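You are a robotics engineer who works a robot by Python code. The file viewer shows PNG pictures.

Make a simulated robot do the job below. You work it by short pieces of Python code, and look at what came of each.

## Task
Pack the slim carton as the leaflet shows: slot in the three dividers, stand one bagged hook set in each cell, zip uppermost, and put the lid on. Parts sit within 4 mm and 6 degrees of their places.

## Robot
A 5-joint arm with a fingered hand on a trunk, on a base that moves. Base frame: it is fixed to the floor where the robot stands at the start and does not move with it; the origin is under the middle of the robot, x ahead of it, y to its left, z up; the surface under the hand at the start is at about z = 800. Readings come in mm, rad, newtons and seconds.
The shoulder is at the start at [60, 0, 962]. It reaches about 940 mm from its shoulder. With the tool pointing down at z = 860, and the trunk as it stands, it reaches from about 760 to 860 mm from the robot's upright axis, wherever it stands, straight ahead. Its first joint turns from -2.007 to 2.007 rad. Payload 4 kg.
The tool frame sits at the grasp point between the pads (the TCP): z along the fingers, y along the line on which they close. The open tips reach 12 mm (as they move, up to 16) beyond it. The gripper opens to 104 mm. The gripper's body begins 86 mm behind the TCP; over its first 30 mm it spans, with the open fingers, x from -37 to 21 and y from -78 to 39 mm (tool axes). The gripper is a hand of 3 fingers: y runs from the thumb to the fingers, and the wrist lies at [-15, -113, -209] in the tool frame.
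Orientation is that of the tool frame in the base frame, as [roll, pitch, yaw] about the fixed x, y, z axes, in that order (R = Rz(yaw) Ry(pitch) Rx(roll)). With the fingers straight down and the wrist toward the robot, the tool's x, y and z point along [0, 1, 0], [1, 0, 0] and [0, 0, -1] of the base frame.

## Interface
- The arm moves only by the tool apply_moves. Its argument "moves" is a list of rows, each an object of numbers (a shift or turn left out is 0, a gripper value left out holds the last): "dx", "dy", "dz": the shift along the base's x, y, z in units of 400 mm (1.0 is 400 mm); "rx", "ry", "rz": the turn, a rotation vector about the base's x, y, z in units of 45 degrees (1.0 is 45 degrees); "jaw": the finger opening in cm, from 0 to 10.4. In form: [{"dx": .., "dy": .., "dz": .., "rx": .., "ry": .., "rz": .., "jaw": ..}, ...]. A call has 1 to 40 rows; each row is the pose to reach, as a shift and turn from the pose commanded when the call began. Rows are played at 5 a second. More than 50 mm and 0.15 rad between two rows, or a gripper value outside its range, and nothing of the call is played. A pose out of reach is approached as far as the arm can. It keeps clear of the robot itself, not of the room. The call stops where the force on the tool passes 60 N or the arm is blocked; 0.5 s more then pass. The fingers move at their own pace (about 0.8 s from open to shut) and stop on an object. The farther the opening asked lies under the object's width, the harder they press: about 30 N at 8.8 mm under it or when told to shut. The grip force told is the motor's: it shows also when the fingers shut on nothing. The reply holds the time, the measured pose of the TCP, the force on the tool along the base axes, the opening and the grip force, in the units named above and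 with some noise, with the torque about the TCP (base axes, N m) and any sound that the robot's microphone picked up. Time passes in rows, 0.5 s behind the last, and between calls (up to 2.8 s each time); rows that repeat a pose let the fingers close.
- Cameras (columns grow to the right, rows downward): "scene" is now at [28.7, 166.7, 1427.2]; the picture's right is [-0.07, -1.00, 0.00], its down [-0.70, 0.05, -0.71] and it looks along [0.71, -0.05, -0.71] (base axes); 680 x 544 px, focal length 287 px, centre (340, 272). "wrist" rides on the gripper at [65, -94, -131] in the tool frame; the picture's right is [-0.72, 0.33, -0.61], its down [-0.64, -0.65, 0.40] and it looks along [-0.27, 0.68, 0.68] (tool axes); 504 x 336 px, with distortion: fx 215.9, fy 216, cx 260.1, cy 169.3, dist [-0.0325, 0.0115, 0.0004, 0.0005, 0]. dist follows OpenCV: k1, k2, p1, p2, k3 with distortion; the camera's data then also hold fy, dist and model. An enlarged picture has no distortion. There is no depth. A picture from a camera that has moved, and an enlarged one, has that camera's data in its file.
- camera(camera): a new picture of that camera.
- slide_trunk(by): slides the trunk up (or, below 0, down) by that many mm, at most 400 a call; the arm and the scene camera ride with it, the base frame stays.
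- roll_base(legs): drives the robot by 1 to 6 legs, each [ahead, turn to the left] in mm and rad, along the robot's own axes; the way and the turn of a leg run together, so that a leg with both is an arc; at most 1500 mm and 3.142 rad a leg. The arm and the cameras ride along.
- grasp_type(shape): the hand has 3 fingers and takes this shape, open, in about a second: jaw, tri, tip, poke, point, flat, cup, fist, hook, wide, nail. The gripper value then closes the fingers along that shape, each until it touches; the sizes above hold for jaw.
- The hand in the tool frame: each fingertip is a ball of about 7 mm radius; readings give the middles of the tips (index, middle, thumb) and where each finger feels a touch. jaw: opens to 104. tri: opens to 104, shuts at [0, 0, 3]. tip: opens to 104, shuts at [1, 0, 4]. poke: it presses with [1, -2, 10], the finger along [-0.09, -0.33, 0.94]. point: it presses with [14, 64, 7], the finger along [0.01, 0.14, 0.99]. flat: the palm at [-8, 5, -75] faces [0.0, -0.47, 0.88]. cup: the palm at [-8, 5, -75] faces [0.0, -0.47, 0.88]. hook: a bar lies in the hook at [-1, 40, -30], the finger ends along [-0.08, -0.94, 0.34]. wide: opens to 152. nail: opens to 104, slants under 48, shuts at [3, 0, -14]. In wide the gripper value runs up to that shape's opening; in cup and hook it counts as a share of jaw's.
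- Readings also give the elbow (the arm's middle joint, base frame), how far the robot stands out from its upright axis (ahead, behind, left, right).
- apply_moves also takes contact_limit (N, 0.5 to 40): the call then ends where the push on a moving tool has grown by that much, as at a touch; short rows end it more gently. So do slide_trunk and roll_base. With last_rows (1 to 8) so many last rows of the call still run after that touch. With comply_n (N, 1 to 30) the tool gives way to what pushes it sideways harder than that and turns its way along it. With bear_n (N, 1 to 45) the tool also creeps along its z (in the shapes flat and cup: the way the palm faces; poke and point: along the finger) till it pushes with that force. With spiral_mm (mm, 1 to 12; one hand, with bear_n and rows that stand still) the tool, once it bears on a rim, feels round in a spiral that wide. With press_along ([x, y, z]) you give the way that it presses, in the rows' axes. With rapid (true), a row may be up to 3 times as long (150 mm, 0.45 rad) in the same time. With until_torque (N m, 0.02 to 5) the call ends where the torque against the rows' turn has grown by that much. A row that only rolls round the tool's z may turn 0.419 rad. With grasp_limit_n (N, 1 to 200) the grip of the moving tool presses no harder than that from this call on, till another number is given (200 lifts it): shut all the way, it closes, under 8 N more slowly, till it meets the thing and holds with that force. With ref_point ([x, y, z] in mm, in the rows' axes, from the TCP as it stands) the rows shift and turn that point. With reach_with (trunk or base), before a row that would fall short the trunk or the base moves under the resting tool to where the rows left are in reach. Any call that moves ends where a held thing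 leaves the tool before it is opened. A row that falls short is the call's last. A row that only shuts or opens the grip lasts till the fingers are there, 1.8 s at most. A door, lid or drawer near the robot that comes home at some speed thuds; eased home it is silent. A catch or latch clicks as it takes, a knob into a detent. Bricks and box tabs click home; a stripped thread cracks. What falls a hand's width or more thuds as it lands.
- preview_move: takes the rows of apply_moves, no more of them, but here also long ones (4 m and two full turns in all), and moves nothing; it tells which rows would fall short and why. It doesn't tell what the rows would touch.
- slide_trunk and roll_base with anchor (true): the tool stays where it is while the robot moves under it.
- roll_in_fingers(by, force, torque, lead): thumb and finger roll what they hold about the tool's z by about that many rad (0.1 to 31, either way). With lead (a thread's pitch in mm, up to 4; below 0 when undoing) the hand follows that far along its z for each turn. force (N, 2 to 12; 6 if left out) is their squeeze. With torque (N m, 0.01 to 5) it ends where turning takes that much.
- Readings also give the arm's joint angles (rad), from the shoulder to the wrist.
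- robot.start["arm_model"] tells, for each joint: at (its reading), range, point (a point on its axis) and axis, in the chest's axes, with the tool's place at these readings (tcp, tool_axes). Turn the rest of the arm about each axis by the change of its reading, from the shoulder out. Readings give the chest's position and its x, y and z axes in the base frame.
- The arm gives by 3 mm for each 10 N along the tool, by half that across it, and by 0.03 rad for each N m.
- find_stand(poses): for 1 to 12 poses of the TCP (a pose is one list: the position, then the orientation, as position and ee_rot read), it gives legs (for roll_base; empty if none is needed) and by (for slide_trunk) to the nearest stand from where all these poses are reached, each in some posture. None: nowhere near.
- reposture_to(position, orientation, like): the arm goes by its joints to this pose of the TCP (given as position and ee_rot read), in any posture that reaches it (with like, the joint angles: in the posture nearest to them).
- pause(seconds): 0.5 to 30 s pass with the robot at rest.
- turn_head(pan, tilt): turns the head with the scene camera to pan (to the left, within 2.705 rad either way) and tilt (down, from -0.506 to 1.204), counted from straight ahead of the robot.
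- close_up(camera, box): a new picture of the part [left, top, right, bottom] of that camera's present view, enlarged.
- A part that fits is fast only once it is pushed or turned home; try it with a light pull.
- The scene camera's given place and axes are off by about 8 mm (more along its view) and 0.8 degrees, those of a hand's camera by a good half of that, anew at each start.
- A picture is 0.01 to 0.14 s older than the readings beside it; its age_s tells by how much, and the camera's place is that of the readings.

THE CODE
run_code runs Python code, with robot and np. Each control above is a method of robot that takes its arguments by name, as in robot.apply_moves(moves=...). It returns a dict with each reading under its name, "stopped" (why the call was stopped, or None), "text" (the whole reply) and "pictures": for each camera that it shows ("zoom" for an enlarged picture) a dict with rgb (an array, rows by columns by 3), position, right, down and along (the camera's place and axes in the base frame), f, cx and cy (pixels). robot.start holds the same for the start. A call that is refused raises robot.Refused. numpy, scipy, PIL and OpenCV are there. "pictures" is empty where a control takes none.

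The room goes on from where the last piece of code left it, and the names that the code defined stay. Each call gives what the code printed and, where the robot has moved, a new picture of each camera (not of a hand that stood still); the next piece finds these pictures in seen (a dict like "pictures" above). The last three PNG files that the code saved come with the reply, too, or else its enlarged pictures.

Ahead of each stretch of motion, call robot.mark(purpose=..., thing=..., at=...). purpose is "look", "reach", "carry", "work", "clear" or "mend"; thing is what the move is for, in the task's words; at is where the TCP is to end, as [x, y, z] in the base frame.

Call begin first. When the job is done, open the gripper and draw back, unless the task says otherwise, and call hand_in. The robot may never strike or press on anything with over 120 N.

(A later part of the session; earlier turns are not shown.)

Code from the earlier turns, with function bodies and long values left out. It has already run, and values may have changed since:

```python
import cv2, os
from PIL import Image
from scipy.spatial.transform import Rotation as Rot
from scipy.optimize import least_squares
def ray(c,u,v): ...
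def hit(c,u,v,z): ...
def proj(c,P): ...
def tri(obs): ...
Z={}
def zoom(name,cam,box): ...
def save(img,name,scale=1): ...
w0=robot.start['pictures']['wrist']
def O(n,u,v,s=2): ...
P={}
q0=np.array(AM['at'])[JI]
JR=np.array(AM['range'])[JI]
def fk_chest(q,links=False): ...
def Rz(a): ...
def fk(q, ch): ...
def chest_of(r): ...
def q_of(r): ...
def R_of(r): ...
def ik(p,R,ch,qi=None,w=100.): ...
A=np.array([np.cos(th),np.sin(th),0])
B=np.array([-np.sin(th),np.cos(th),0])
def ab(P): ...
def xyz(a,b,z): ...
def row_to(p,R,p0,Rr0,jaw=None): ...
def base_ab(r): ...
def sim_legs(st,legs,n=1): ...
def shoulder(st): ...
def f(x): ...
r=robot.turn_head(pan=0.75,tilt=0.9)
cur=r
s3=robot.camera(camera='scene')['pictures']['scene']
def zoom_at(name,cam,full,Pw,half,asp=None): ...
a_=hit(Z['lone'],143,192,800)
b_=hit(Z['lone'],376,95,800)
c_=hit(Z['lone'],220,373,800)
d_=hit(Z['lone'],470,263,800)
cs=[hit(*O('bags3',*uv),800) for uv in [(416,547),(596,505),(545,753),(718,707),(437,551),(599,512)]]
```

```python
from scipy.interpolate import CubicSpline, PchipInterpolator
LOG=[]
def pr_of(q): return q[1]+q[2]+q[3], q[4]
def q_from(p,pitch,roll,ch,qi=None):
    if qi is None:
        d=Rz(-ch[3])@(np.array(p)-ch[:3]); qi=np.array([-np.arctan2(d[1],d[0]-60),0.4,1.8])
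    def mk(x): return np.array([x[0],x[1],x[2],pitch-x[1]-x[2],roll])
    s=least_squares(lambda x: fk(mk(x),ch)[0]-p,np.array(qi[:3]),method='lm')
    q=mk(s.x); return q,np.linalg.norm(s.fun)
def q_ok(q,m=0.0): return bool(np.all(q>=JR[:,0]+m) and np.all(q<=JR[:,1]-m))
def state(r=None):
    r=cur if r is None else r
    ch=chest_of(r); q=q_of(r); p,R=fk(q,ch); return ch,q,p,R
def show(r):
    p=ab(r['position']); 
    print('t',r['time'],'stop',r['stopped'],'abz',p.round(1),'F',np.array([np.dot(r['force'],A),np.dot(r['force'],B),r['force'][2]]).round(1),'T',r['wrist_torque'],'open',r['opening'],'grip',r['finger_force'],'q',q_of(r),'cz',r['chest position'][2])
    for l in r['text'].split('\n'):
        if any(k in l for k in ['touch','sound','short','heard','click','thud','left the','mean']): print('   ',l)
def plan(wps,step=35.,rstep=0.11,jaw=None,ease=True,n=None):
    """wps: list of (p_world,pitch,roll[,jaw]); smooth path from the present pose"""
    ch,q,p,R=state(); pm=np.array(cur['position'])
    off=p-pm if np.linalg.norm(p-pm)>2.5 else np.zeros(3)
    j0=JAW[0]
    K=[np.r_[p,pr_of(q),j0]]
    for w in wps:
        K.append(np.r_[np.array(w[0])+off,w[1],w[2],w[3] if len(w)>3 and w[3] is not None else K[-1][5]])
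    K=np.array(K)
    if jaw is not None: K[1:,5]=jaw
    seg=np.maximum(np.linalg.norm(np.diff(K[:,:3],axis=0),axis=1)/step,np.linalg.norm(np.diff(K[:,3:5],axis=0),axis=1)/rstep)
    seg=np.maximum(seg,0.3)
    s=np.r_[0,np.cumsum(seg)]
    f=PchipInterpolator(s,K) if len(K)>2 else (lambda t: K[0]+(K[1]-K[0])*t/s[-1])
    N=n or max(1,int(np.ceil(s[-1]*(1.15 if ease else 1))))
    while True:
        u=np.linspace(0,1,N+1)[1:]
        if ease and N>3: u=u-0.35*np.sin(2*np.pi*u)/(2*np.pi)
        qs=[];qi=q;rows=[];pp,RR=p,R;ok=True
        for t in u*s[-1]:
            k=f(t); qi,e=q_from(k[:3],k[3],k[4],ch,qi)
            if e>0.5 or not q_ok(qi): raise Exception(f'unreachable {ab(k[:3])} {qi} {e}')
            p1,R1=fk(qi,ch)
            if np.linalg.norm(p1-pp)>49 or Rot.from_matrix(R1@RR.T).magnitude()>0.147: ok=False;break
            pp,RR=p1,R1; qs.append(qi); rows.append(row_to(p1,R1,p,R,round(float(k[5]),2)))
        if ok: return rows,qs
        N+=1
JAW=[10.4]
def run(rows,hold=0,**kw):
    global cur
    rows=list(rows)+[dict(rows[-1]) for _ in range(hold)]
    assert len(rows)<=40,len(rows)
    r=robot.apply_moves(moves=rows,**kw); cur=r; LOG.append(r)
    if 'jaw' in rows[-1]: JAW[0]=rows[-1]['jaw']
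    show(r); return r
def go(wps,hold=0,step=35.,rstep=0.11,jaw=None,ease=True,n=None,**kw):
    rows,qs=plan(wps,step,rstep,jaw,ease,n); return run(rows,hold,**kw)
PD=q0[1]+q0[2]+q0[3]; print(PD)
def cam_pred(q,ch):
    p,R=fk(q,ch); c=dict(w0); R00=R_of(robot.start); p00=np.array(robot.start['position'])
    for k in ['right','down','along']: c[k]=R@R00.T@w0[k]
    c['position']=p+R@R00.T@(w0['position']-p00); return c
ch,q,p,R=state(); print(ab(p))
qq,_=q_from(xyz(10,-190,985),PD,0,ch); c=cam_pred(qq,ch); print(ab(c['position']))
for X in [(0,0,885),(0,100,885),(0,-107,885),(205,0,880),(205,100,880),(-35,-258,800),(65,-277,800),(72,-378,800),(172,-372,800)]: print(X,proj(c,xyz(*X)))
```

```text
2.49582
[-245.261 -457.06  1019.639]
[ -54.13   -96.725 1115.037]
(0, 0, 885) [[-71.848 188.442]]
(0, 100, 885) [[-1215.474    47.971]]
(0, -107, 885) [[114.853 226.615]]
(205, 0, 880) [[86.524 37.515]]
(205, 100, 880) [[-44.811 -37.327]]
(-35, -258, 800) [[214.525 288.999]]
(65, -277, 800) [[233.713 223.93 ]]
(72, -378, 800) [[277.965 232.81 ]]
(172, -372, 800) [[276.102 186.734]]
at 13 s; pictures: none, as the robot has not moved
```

```python
robot.mark(purpose='reach',thing='long divider',at=list(xyz(203,0,872)))
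r=go([(xyz(-100,-350,1005),PD,0,8),(xyz(20,-225,975),PD,0,6)],step=42)
def snap(tag):
    Z[tag+'w']=robot.camera(camera='wrist')['pictures']['wrist']; Z[tag+'s']=robot.camera(camera='scene')['pictures']['scene']; ST[tag]=cur
    return Z[tag+'w'],Z[tag+'s']
ST={}
w,s=snap('v4')
zoom_at('v4c','wrist',w,xyz(0,-90,860),70); save(Z['v4c']['rgb'],'a.png',2)
zoom_at('v4r','wrist',w,xyz(178,-50,840),70); save(Z['v4r']['rgb'],'b.png',2)
zoom_at('v4b','wrist',w,xyz(20,-270,800),80); save(Z['v4b']['rgb'],'c.png',2)
```

```text
t 15.1 stop None abz [  17.6 -224.   973.3] F [ 0.1 -0.1  0.5] T [0.03, 0.0, -0.01] open 59.2 grip 0.1 q [-0.667  0.173  1.806  0.517 -0.002] cz 962.3
at 15 s; pictures: scene, wrist, a.png, b.png, c.png
```

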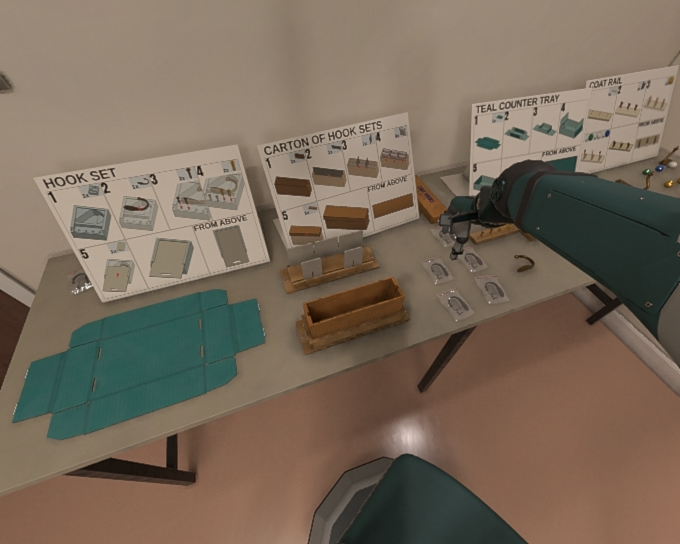

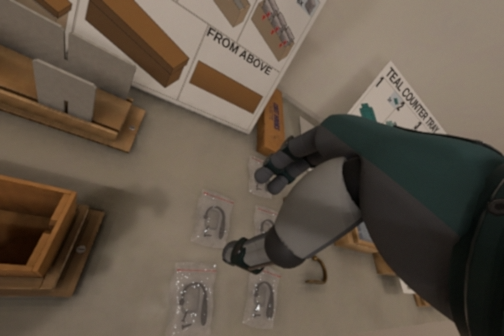

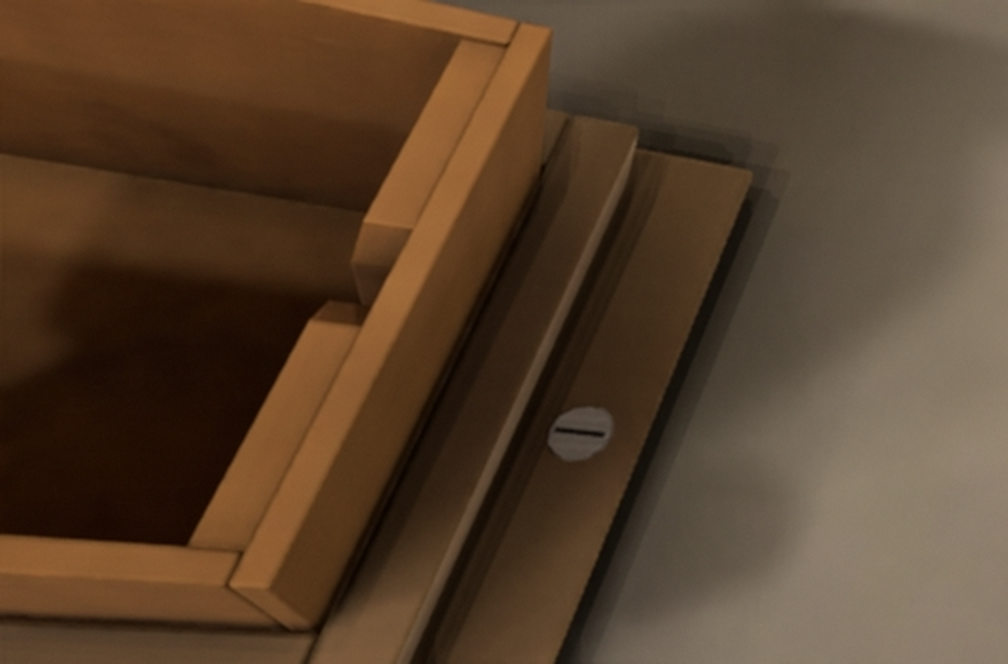

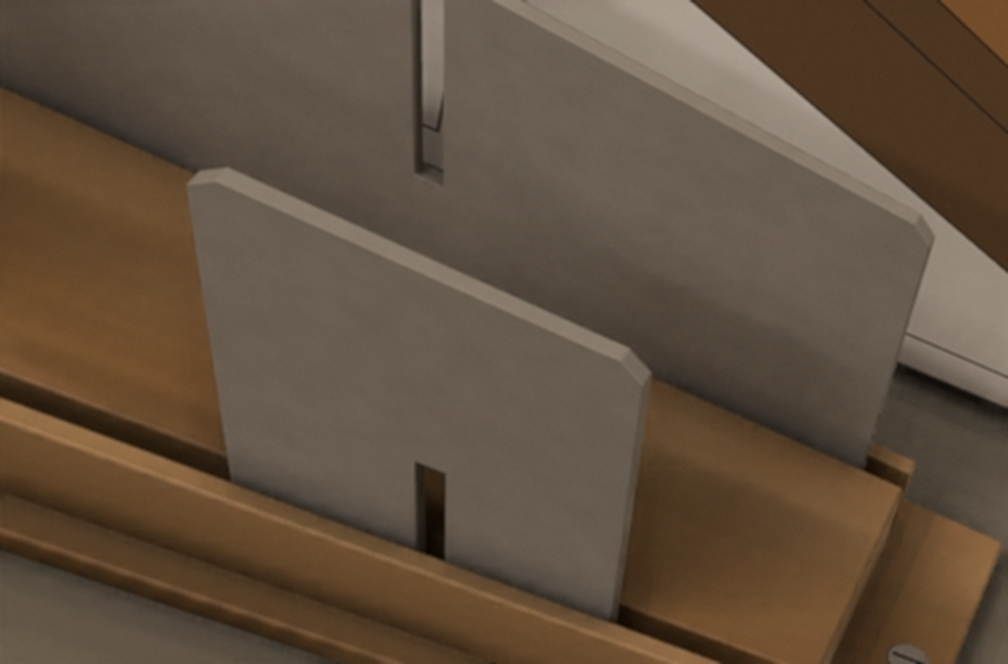

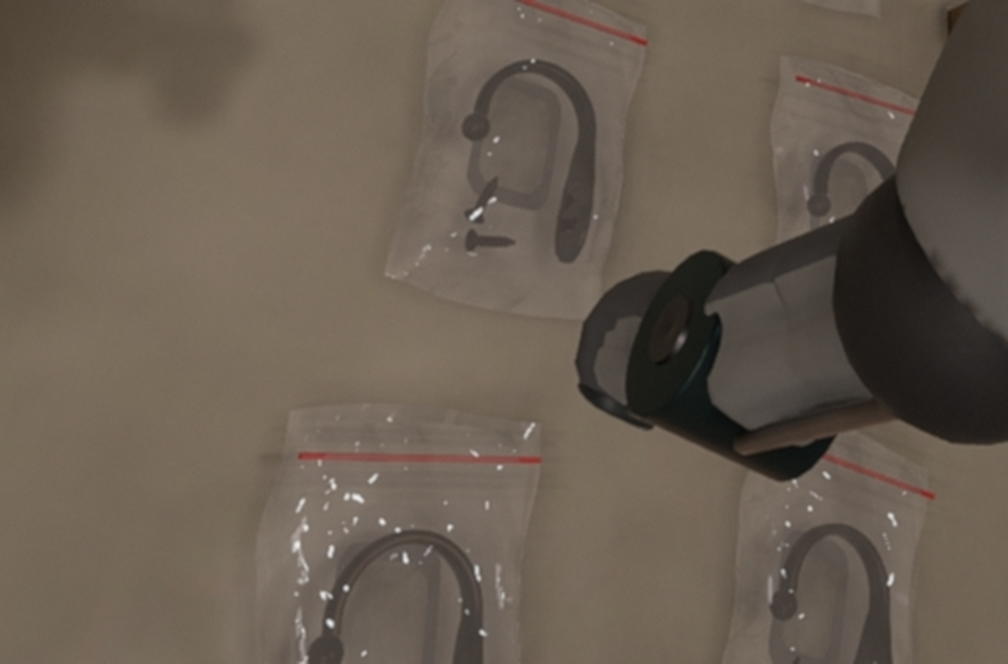

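```python
zoom_at('v4hand','scene',s,np.array(cur['position'])+[0,0,25],40); save(Z['v4hand']['rgb'],'a.png',2)
zoom('v4b2','wrist',[150,236,300,336]); save(Z['v4b2']['rgb'],'b.png',2)
zoom('v4l','wrist',[105,40,315,180]); save(Z['v4l']['rgb'],'c.png',2)
print(cur['text'])
```

```text
time: 15.1
position: [582.7, -221.9, 973.3]
ee_rot: [-3.138, 0.001, 1.375]
force: [0.1, -0.1, 0.5]
wrist_torque: [0.03, 0.0, -0.01]
opening: 59.2
finger_force: 0.1
shape: jaw
fingertips: [[6.0, 37.5, 4.3], [-11.2, 36.9, 4.6], [0.0, -38.4, 3.4]]
joint angles: [-0.667, 0.173, 0.0, 1.806, 0.0, 0.517, -0.002]
elbow: [137.0, -149.1, 1289.5]
joints allow a turn about the tool's z of: [0.0, 0.0]
trunk travel left (down, up): [-475.0, 515.0]
robot x, y, heading: [5.6, -85.1, -0.866]
stands out: [548.0, 286.0, 399.0, 326.0]
chest position: [4.1, -82.4, 962.3]
chest axes: [[0.6482, -0.7615, 0.0], [0.7615, 0.6482, 0.0], [-0.0001, 0.0, 1.0]]
head pan, tilt: [0.749, 0.902]
at 15 s; pictures: a.png, b.png, c.png
```

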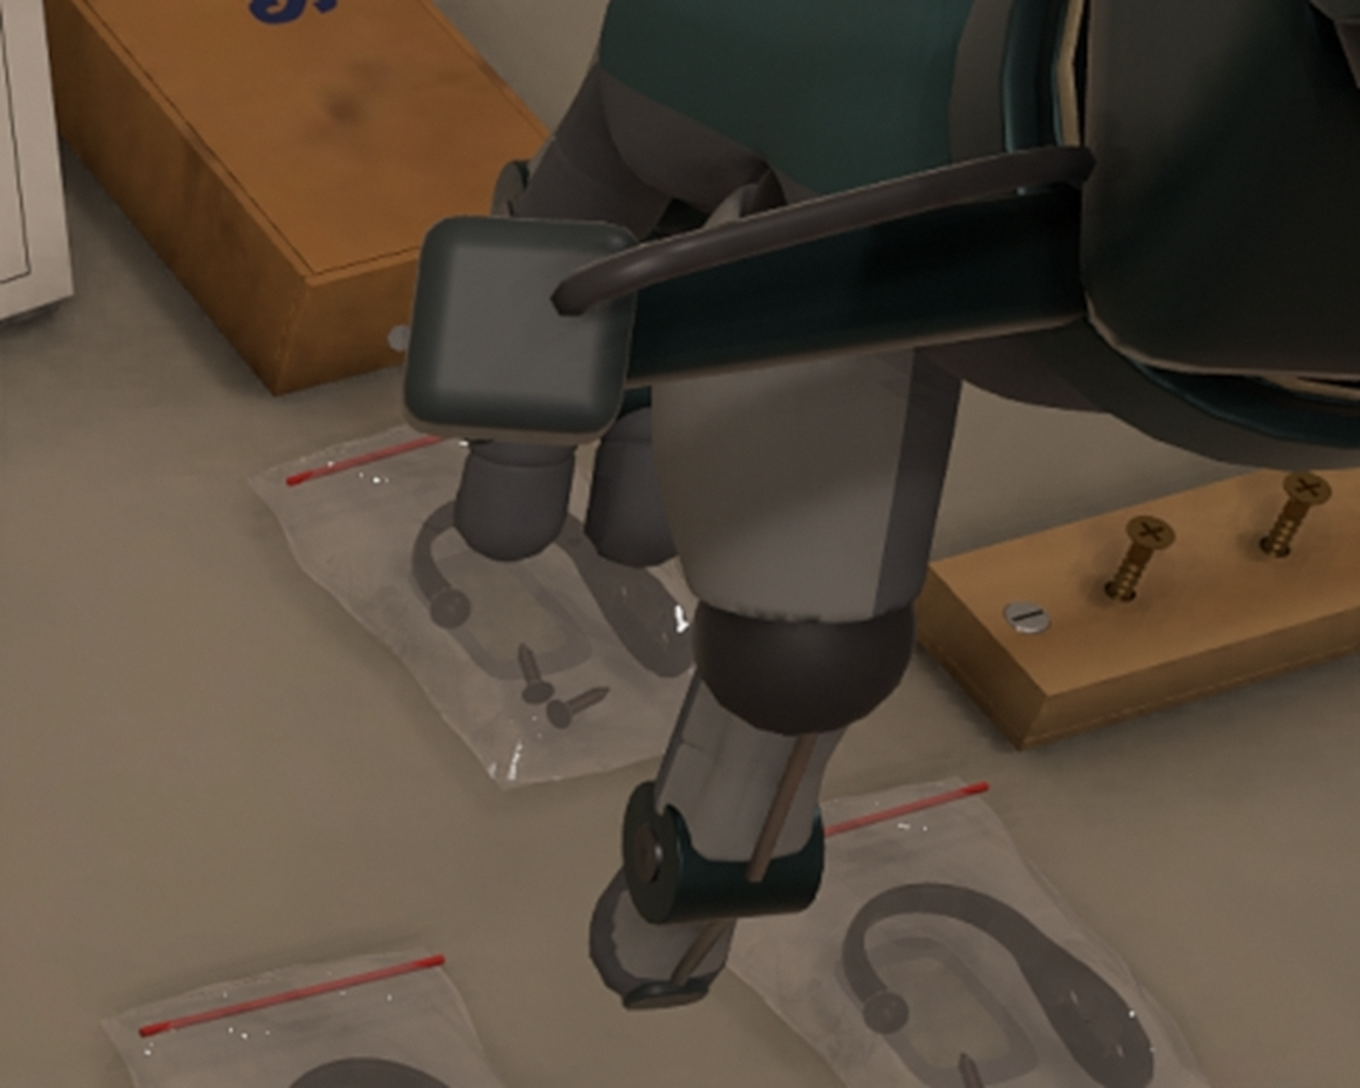

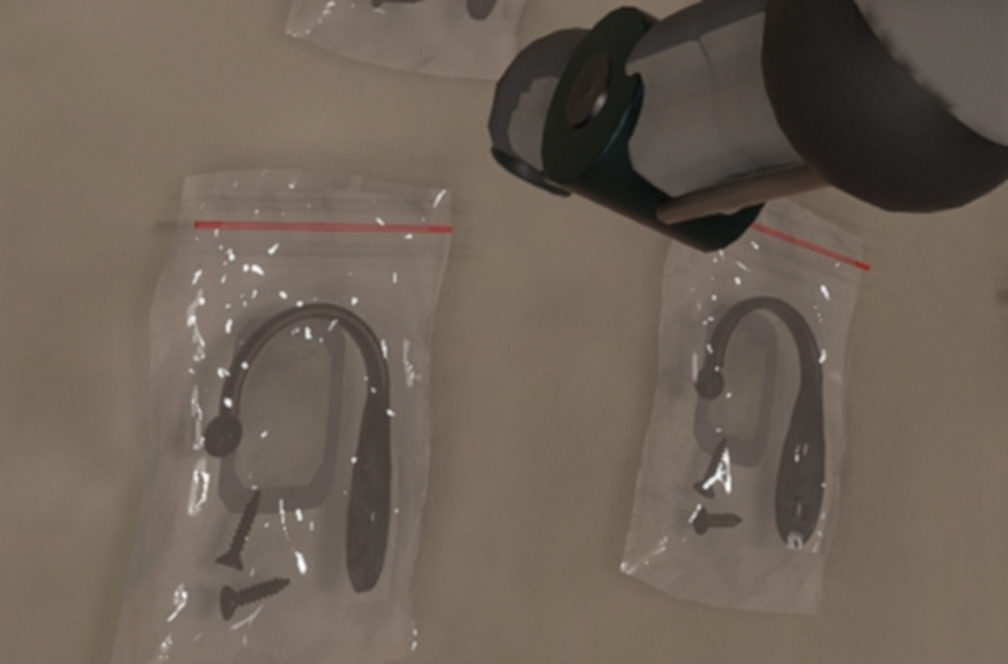

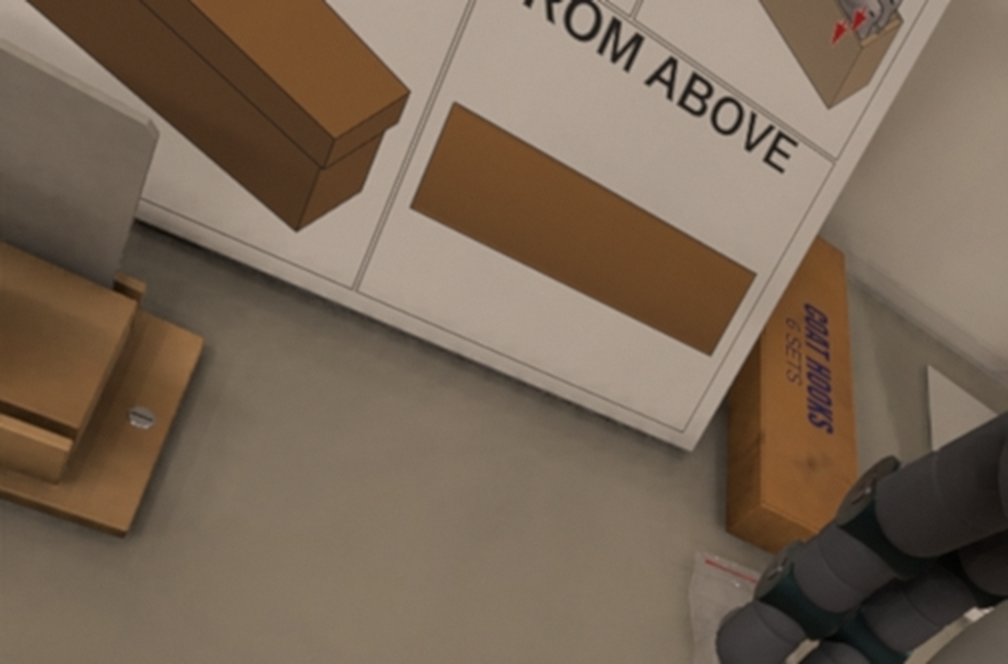

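```python
VIEW={'s_carton':'0s','s_rack':'0s','s_lid':'0s','w_cartonL':'0w','w_cartonR':'0w','w_rack':'0w','s3c':'3s','s3r':'3s','s3l':'3s','bags3':'3s','v4c':'4w','v4r':'4w','v4b':'4w','v4b2':'4w','v4l':'4w'}
OBS={}
def add(k,*obs,s=2):
    for n,u,v in obs: OBS.setdefault(k,[]).append((n,u/s,v/s))
add('c_farL',('s_carton',199,402),('w_cartonL',597,51),('s3c',116,487))
add('c_nearL',('s_carton',289,606),('w_cartonL',283,497),('s3c',197,739))
add('c_farR',('s_carton',1116,191),('w_cartonR',743,316),('s3c',1113,190),('v4c',551,29))
add('c_nearR',('s_carton',1252,373),('w_cartonR',694,660),('s3c',1241,407),('v4c',270,590))
add('screwL',('s_carton',162,786),('w_cartonL',340,293),('s3c',121,848))
add('base_nearL',('s_carton',187,955),('w_cartonL',62,573),('s3c',139,1044))
add('base_farL',('s_carton',71,650),('w_cartonL',466,46),('s3c',36,690))
add('rackscrewL',('s_rack',180,709),('w_rack',151,213),('s3r',146,816))
add('rackscrewR',('s_rack',1071,514),('w_rack',815,557),('s3r',1166,533),('v4l',141,417))
add('rack_nearL',('s_rack',195,829),('w_rack',43,306),('s3r',155,969))
add('rack_farL',('s_rack',112,612),('w_rack',192,111),('s3r',76,695))
add('rack_farR',('s_rack',1026,419),('s3r',1128,412),('v4l',203,338),('v4r',1000,543))
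add('rack_nearR',('s_rack',1159,609),('s3r',1264,652),('v4l',126,531))
add('L_slot1',('s_rack',486,445),('w_rack',518,238),('s3r',484,503))
add('L_slot2',('s_rack',732,395),('w_rack',697,343),('s3r',771,428),('v4r',428,178))
add('S1_slot',('s_rack',476,607),('w_rack',376,346),('s3r',461,713))
add('S2_slot',('s_rack',896,517),('w_rack',705,515),('s3r',949,578),('v4r',431,468))
add('S2_topLf',('s_rack',830,402),('w_rack',716,435),('s3r',856,471),('v4r',216,182))
add('S2_topRf',('s3r',1051,419),('v4r',622,363),('w_rack',838,502))
add('L_topRf',('s3r',1050,222),('v4r',914,223),('w_rack',917,386))
add('L_topLf',('s3r',165,447),('s_rack',234,369),('w_rack',357,40))
add('lf_rectTR',('s3l',425,438),('s_lid',338,260),('v4l',757,273))
add('lf_rectBR',('s3l',447,635),('s_lid',351,397),('v4l',711,355))
add('lf_frameBR',('s3l',493,801),('s_lid',382,516),('v4l',683,432))
add('lf_rectBL',('s3r',1198,81),('s_rack',1088,142),('v4l',411,207))
add('lf_boxbot',('s3r',1103,217),('v4l',298,231),('w_rack',921,372))
add('lf_5fr',('s3r',538,262),('s_rack',520,264),('w_rack',665,148))
add('lf_6fl',('s3r',584,50),('s_rack',570,82),('w_rack',786,82))
add('B1_zL',('bags3',582,859),('v4b2',196,225)); add('B1_zR',('bags3',745,797),('v4b2',451,230)); add('B1_ball',('bags3',691,951),('v4b2',222,436))
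add('B2_zR',('bags3',599,512),('s_lid',666,902),('v4b',647,43)); add('B2_ball',('bags3',525,635),('v4b',476,126),('s_lid',585,1028))
add('B3_zR',('bags3',1103,681),('v4b2',870,268)); add('B3_ball',('bags3',1015,804),('v4b2',709,384))
add('B4_zL',('bags3',740,462),('v4b',797,78),('s_lid',830,856)); add('B4_ball',('bags3',834,539),('v4b',819,204),('s_lid',947,941))
add('B5_zL',('bags3',515,257),('s_lid',551,635),('v4l',706,560),('s3l',723,988))
add('lid_nlb',('s3l',714,910),('s_lid',540,591),('v4l',727,530)); add('lid_nlt',('s3l',741,811),('s_lid',562,520),('v4l',762,507))
CAL={'s':np.zeros(6),'w':np.zeros(6)}; VD={}
def fixc(c,kind,cal=None,dv=None):
    x=(CAL if cal is None else cal)[kind]
    if dv is not None: x=x+dv
    M=np.array([c['right'],c['down'],c['along']]).T
    u,_,vt=np.linalg.svd(M); M=u@vt
    M2=M@Rot.from_rotvec(x[3:]).as_matrix(); o=dict(c)
    o['position']=np.array(c['position'])+M@x[:3]; o['right'],o['down'],o['along']=M2.T; return o
EQZ=[['c_farL','c_nearL','c_farR','c_nearR'],['base_nearL','base_farL'],['rack_nearL','rack_farL','rack_farR','rack_nearR'],['rackscrewL','rackscrewR'],['L_slot1','L_slot2'],['S1_slot','S2_slot'],['L_topRf','L_topLf'],['S2_topLf','S2_topRf']]
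FIX={}
def BA(verbose=True):
    global P,CAL,VD
    keys=list(OBS); views=sorted({VIEW[n] for k in keys for n,_,_ in OBS[k]})
    X0=np.array([tri([(fixc(Z[n],VIEW[n][-1]),u,v) for n,u,v in OBS[k]])[0] if len(OBS[k])>1 else FIX[k][0] for k in keys])
    names=sorted({n for k in keys for n,_,_ in OBS[k]})
    def res(x,det=False):
        cal={'s':x[:6],'w':x[6:12]}; dv={v:x[12+6*i:18+6*i] for i,v in enumerate(views)}
        X=x[12+6*len(views):].reshape(-1,3); cams={n:fixc(Z[n],VIEW[n][-1],cal,dv[VIEW[n]]) for n in names}
        out=[];D=[]
        for i,k in enumerate(keys):
            for n,u,v in OBS[k]:
                e=proj(cams[n],X[i])[0]-[u,v]; out+=list(e/0.8); D.append((k,n,e))
            if k in FIX: out+=list((X[i]-FIX[k][0])/FIX[k][1])
        out+=list(x[:3]/5)+list(x[3:6]/0.009)+list(x[6:9]/3)+list(x[9:12]/0.005)
        for v in views: out+=list(dv[v][:3]/0.6)+list(dv[v][3:]/(0.0012 if v[-1]=='s' else 0.002))
        for g in EQZ:
            zs=np.array([X[keys.index(k)][2] for k in g]); out+=list((zs-zs.mean())/0.2)
        return D if det else np.array(out)
    x0=np.r_[CAL['s'],CAL['w'],np.zeros(6*len(views)),X0.ravel()]
    s=least_squares(res,x0,loss='soft_l1',x_scale='jac'); x=s.x
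    CAL={'s':x[:6],'w':x[6:12]}; VD={v:x[12+6*i:18+6*i] for i,v in enumerate(views)}
    P={k:p for k,p in zip(keys,x[12+6*len(views):].reshape(-1,3))}
    cov=np.linalg.inv(s.jac.T@s.jac); sd=np.sqrt(np.diag(cov))
    if verbose:
        print('cal',CAL,'sd',sd[:12]); print(VD)
        for i,k in enumerate(keys): print(k,ab(P[k]).round(1),sd[12+6*len(views)+3*i:][:3].round(1))
    print('big:',[(k,n,e.round(1)) for k,n,e in res(x,True) if np.linalg.norm(e)>1.5])
BA()
```

```text
cal {'s': array([ 1.192, -6.451, 13.661, -0.002,  0.002,  0.009]), 'w': array([-0.213,  0.627, -1.115,  0.003,  0.001, -0.003])} sd [2.673 3.321 3.432 0.004 0.003 0.003 2.7   2.821 3.042 0.004 0.003 0.004]
{'0s': array([ 0.047, -0.108, -0.053, -0.   , -0.   , -0.   ]), '0w': array([ 0.052, -0.23 , -0.172,  0.002, -0.   ,  0.001]), '3s': array([-0.03 ,  0.05 ,  0.123, -0.   ,  0.   ,  0.   ]), '4w': array([-0.06 ,  0.261,  0.126, -0.001,  0.   , -0.002])}
c_farL [ 28.  107.3 894.1] [3.2 2.9 3.1]
c_nearL [-28.8 107.4 894.1] [3.1 2.8 3.1]
c_farR [  27.8 -104.4  894.1] [3.2 2.8 3.1]
c_nearR [ -29.1 -104.5  894.1] [3.1 2.8 3.1]
screwL [ -0.8 123.7 805.3] [3.2 2.9 3.2]
base_nearL [-42.9 131.4 804.6] [3.2 2.8 3.2]
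base_farL [ 41.4 131.3 804.6] [3.4 3.  3.2]
rackscrewL [168.7 123.7 804.2] [3.7 3.2 3.4]
rackscrewR [ 168.  -120.9  804.3] [3.8 3.2 3.4]
rack_nearL [129.8 131.  802.2] [3.6 3.1 3.3]
rack_farL [209.  130.9 802.2] [3.9 3.3 3.3]
rack_farR [ 208.8 -128.2  802.2] [3.9 3.2 3.3]
rack_nearR [ 129.4 -128.3  802.2] [3.6 3.1 3.3]
L_slot1 [195.7  34.7 845.7] [3.7 3.2 3.3]
L_slot2 [195.2 -32.3 845.7] [3.7 3.2 3.3]
S1_slot [140.7  56.3 845.2] [3.5 3.1 3.2]
S2_slot [140.5 -53.7 845.2] [3.5 3.  3.2]
S2_topLf [141.5 -31.7 886.5] [3.5 3.  3.2]
S2_topRf [141.3 -75.5 886.4] [3.5 3.  3.2]
L_topRf [196.7 -97.9 886.1] [3.7 3.1 3.3]
L_topLf [196.8 100.4 886.2] [3.7 3.2 3.3]
lf_rectTR [ 306.4 -307.4  874.6] [5.4 3.9 4.1]
lf_rectBR [ 286.3 -309.   840.1] [5.6 3.9 4.4]
lf_frameBR [ 268.9 -317.5  807.7] [5.8 4.1 4.7]
lf_rectBL [ 274.5 -172.6  839.9] [4.4 3.4 3.6]
lf_boxbot [ 259.6 -142.4  817.4] [4.2 3.4 3.7]
lf_5fr [264.2   1.1 844.8] [4.9 3.3 4.3]
lf_6fl [288.4 -20.  883.1] [5.5 3.4 4.5]
B1_zL [ -12.7 -223.8  810.6] [3.3 3.  3.4]
B1_zR [  -9.6 -278.4  809.4] [3.4 3.1 3.6]
B1_ball [ -46.9 -237.   807.8] [3.2 3.  3.4]
B2_zR [  96.1 -297.2  809.5] [3.9 3.4 3.7]
B2_ball [  63.2 -252.1  807.6] [3.6 3.2 3.5]
B3_zR [  -9.8 -399.   809.6] [3.6 3.6 3.6]
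B3_ball [ -36.5 -349.   808. ] [3.4 3.3 3.5]
B4_zL [  98.7 -349.   809.7] [4.1 3.7 3.9]
B4_ball [  63.6 -359.7  807.4] [3.8 3.6 3.7]
B5_zL [ 202.3 -331.5  809.7] [5.3 4.1 4.7]
lid_nlb [ 230.7 -348.9  800.7] [5.8 4.3 5. ]
lid_nlt [ 236.2 -353.   821.2] [6.1 4.5 5.1]
big: [('S2_topLf', 'w_rack', array([2.2, 0.5])), ('L_topRf', 'w_rack', array([2. , 0.1])), ('L_topLf', 'w_rack', array([ 1.5, -0. ])), ('lf_boxbot', 'w_rack', array([-3.6,  0.5])), ('lid_nlt', 'v4l', array([-0.2, -1.7]))]
at 15 s; pictures: none, as the robot has not moved
```

```python
def overlay(name,kind,lines=(),pts=(),balls=(),scale=2,fn=None,dv=None,gain=1.0):
    c=fixc(Z[name],kind,dv=dv); im=np.array(Image.fromarray(c['rgb']).resize((int(c['rgb'].shape[1]*scale),int(c['rgb'].shape[0]*scale)),Image.LANCZOS))
    im=np.clip(im.astype(float)*gain,0,255).astype(np.uint8)
    S=16
    def ip(uv): return tuple(int(round((x*scale-0.5)*S)) for x in np.clip(uv,-5000,5000))
    for L in lines:
        L=np.array(L); L=np.concatenate([np.linspace(L[i],L[i+1],6) for i in range(len(L)-1)])
        uv=proj(c,L)
        for i in range(len(uv)-1): cv2.line(im,ip(uv[i]),ip(uv[i+1]),(0,255,0),1,cv2.LINE_AA,4)
    for p in pts: cv2.circle(im,ip(proj(c,p)[0]),3*S,(255,255,0),1,cv2.LINE_AA,4)
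    for p,rad in balls:
        d=p-c['position']; D=np.linalg.norm(d); d/=D; e1=np.cross(d,[0.1,0.2,1]); e1/=np.linalg.norm(e1); e2=np.cross(d,e1)
        uv=proj(c,[p+rad*(e1*np.cos(t)+e2*np.sin(t)) for t in np.linspace(0,2*np.pi,40)])
        for i in range(0,len(uv)-1): cv2.line(im,ip(uv[i]),ip(uv[i+1]),(0,255,255),1,cv2.LINE_AA,4)
    Image.fromarray(im).save(fn or name+'_o.png')
def tips(r=None):
    r=cur if r is None else r
    return np.array(r['position'])+np.array(r['fingertips'])@R_of(r).T
T=tips(); print(ab(T[0]))
zoom_at('v4f','wrist',w,(T[0]+T[1])/2,42); zoom_at('v4t','wrist',w,T[2],42)
overlay('v4f','w',balls=[(t,7) for t in T],fn='a.png',gain=1.6); overlay('v4t','w',balls=[(t,7) for t in T],fn='b.png',gain=1.6); overlay('v4hand','s',balls=[(t,7) for t in T],fn='c.png',gain=1.6)
```

```text
[  54.36  -233.615  968.859]
at 15 s; pictures: a.png, b.png, c.png
```

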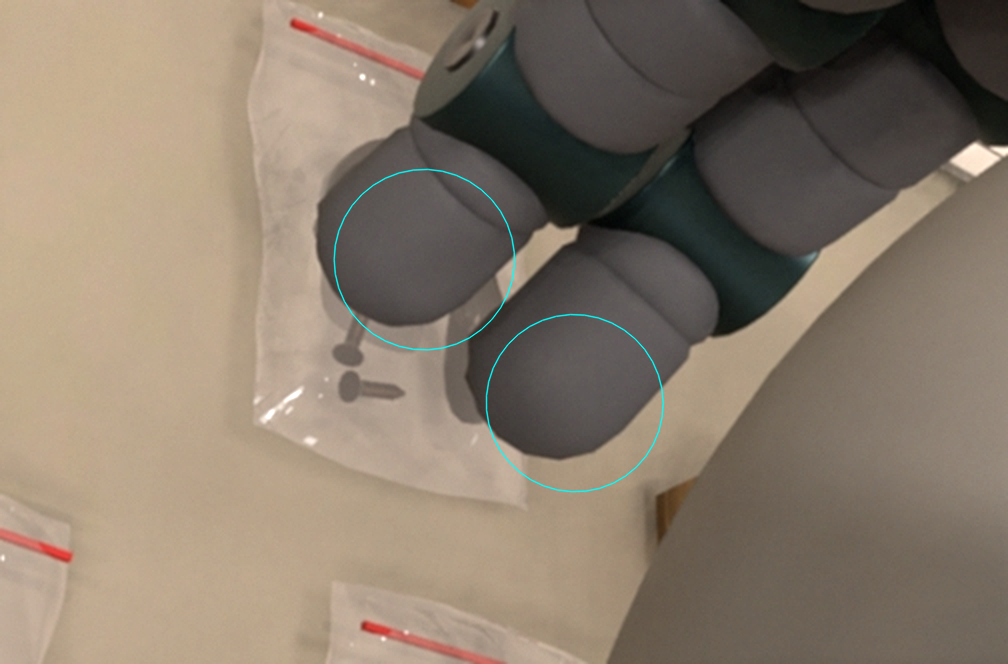

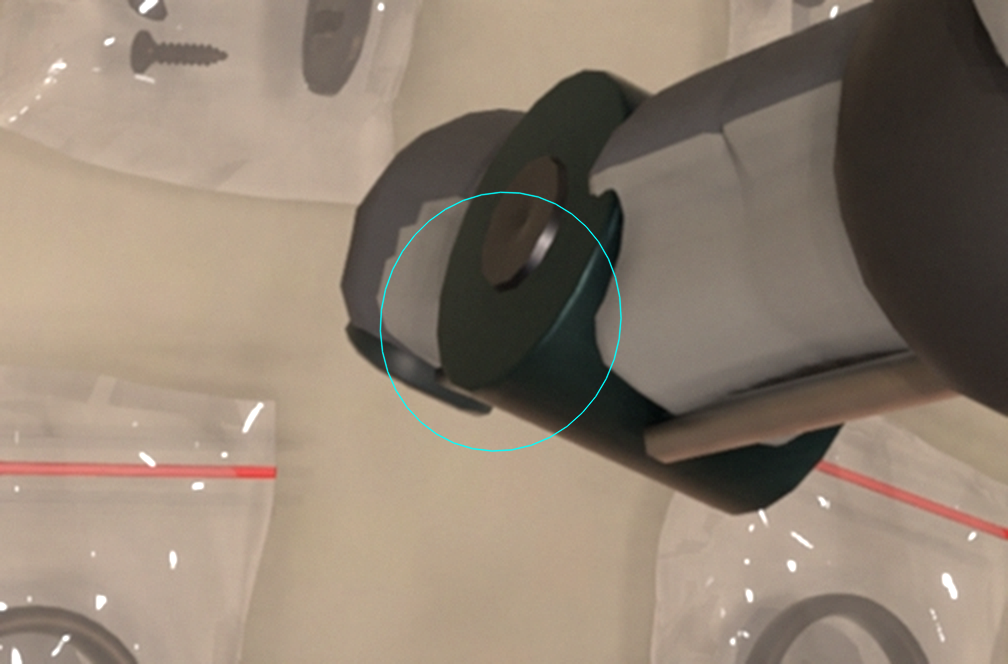

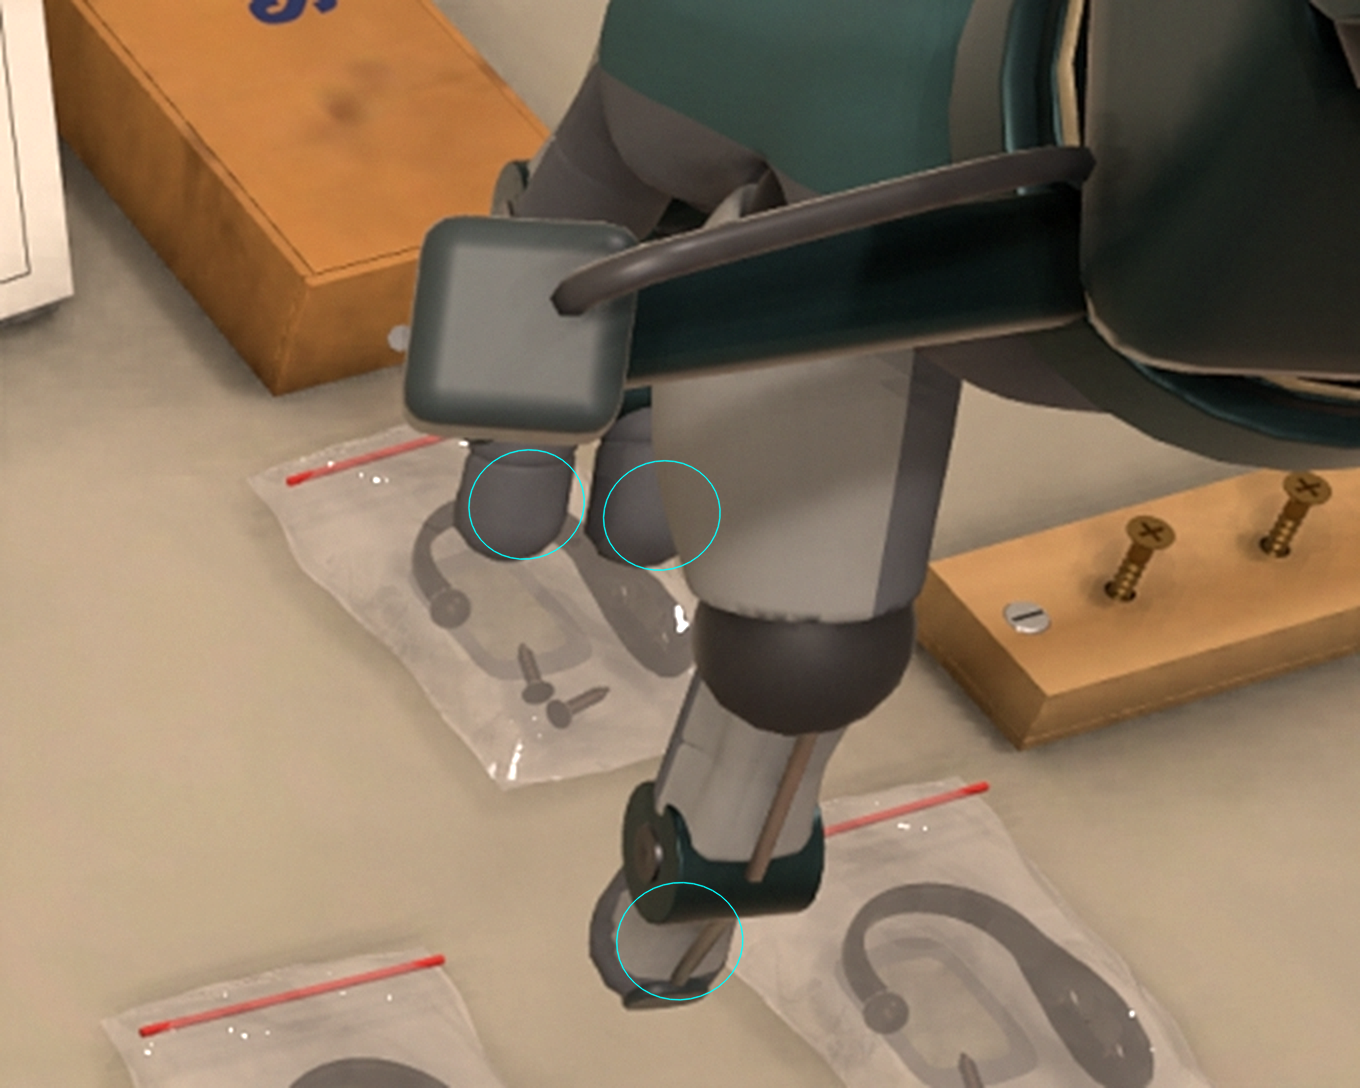

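```python
VIEW.update({'v4f':'4w','v4t':'4w','v4hand':'4s'})
add('t4i',('v4f',406,236),('v4hand',510,506)); add('t4m',('v4f',556,370),('v4hand',644,513)); add('t4t',('v4t',484,252),('v4hand',660,933))
add('B2_zL',('bags3',437,551),('s_lid',477,937),('v4hand',141,1031)); add('B2_zR',('v4hand',444,959)); add('B5_zL',('v4hand',287,482),('v4f',292,22)); add('B4_ball',('v4hand',885,1012)); add('lid_nlb',('v4hand',276,394)); add('B4_zL',('v4f',362,626))
add('B5_ball',('bags3',601,324),('v4hand',450,609),('s_lid',657,709))
for k,t in zip(['t4i','t4m','t4t'],T): FIX[k]=(t,0.7)
BA()
```

```text
cal {'s': array([ 1.928, -5.73 , 10.832, -0.002,  0.002,  0.01 ]), 'w': array([ 0.936,  2.317, -4.486,  0.003,  0.001, -0.003])} sd [2.062 2.255 2.604 0.004 0.003 0.003 0.85  1.089 1.482 0.003 0.003 0.003]
{'0s': array([ 0.126, -0.213,  0.004,  0.   , -0.   , -0.   ]), '0w': array([-0.021, -0.291, -0.205,  0.002, -0.   ,  0.001]), '3s': array([ 0.042,  0.197,  0.027, -0.   ,  0.   ,  0.   ]), '4s': array([-0.143, -0.041,  0.034, -0.   ,  0.   ,  0.   ]), '4w': array([ 0.057,  0.404,  0.095, -0.001,  0.   , -0.002])}
c_farL [ 24.8 107.1 896.8] [1.4 1.3 1.1]
c_nearL [-31.9 107.2 896.8] [1.3 1.3 1.1]
c_farR [  24.5 -104.2  896.8] [1.  0.8 1.1]
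c_nearR [ -32.3 -104.3  896.8] [0.9 0.8 1.1]
screwL [ -3.9 123.5 808.2] [1.5 1.4 1.5]
base_nearL [-45.9 131.2 807.5] [1.5 1.4 1.4]
base_farL [ 38.2 131.1 807.5] [1.6 1.4 1.4]
rackscrewL [165.3 123.4 807.2] [1.8 1.5 1.7]
rackscrewR [ 164.5 -120.7  807.3] [1.5 1.  1.7]
rack_nearL [126.4 130.7 805.2] [1.7 1.5 1.6]
rack_farL [205.5 130.6 805.3] [2.  1.6 1.6]
rack_farR [ 205.2 -128.1  805.3] [1.5 1.  1.6]
rack_nearR [ 126.  -128.1  805.2] [1.3 1.  1.6]
L_slot1 [192.2  34.5 848.7] [1.6 1.3 1.5]
L_slot2 [191.7 -32.3 848.7] [1.4 1.1 1.5]
S1_slot [137.3  56.1 848.1] [1.5 1.2 1.4]
S2_slot [137.1 -53.7 848.1] [1.3 1.  1.4]
S2_topLf [138.  -31.7 889.3] [1.3 1.  1.3]
S2_topRf [137.9 -75.4 889.2] [1.2 0.9 1.3]
L_topRf [193.1 -97.8 889. ] [1.4 1.  1.5]
L_topLf [193.2 100.1 889. ] [1.8 1.4 1.5]
lf_rectTR [ 302.2 -306.7  877.8] [3.5 1.8 2.7]
lf_rectBR [ 282.2 -308.3  843.4] [3.7 2.  3. ]
lf_frameBR [ 264.8 -316.8  811.1] [4.  2.2 3.5]
lf_rectBL [ 270.7 -172.3  843. ] [2.2 1.2 2. ]
lf_boxbot [ 255.9 -142.2  820.5] [2.1 1.2 2.2]
lf_5fr [260.5   1.1 847.9] [3.4 1.3 3.1]
lf_6fl [284.6 -20.  886.2] [4.  1.4 3.3]
B1_zL [ -15.9 -223.4  813.5] [1.  1.  1.8]
B1_zR [ -12.7 -278.   812.3] [1.1 1.2 1.9]
B1_ball [ -50.  -236.7  810.7] [1.  1.  1.6]
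B2_zR [  92.7 -296.8  812.5] [1.7 1.4 2.2]
B2_ball [  59.9 -251.7  810.5] [1.3 1.1 1.8]
B3_zR [ -13.  -398.5  812.4] [1.3 1.8 2.1]
B3_ball [ -39.7 -348.5  810.9] [1.1 1.5 1.9]
B4_zL [  94.8 -347.9  813.3] [1.6 1.6 2.1]
B4_ball [  60.3 -359.2  810.2] [1.6 1.6 2.1]
B5_zL [ 198.9 -331.2  812.6] [3.1 2.  3.1]
lid_nlb [ 227.  -348.3  803.9] [4.  2.5 3.8]
lid_nlt [ 232.3 -352.3  824.5] [4.5 2.8 4. ]
t4i [  54.  -233.7  968.6] [0.6 0.5 0.6]
t4m [  47.  -249.2  968.6] [0.6 0.5 0.6]
t4t [ -17.2 -208.4  970.2] [0.6 0.5 0.6]
B2_zL [  96.9 -243.7  811.1] [2.6 1.7 3.1]
B5_ball [ 163.5 -342.7  810.5] [3.6 2.5 3.7]
big: [('S2_topLf', 'w_rack', array([2.2, 0.6])), ('L_topRf', 'w_rack', array([2. , 0.1])), ('lf_boxbot', 'w_rack', array([-3.5,  0.5])), ('lid_nlt', 'v4l', array([-0.2, -1.7]))]
at 15 s; pictures: none, as the robot has not moved
```

```python
r=go([(xyz(150,-70,950),PD,0,3.6),(xyz(194.5,0,908),PD,0,2.6)],step=40)
w,s=snap('v5')
def rect(a0,a1,b0,b1,z): return [xyz(a0,b0,z),xyz(a1,b0,z),xyz(a1,b1,z),xyz(a0,b1,z),xyz(a0,b0,z)]
T=tips(); print([ab(t) for t in T],cur['fingertips'])
zoom_at('v5a','wrist',w,xyz(185,0,885),100); zoom_at('v5b','wrist',w,xyz(160,60,850),90); zoom_at('v5h','scene',s,xyz(170,0,880),57)
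for n,k,f in [('v5a','w','a.png'),('v5b','w','b.png'),('v5h','s','c.png')]: overlay(n,k,pts=list(P.values()),balls=[(t,7) for t in T],fn=f,gain=1.4)
```

```text
t 17.3 stop None abz [192.   -0.1 908.1] F [ 0.7 -0.5 -0.6] T [-0.01, -0.01, 0.0] open 25.1 grip 0.0 q [-1.084  0.616  1.342  0.541  0.003] cz 962.0
[array([210.844,   5.545, 903.319]), array([212.668, -11.165, 904.694]), array([173.024,  -0.469, 905.587])] [[5.7, 18.8, 4.7], [-11.0, 20.7, 3.3], [-0.5, -19.0, 2.6]]
at 17 s; pictures: scene, wrist, a.png, b.png, c.png
```

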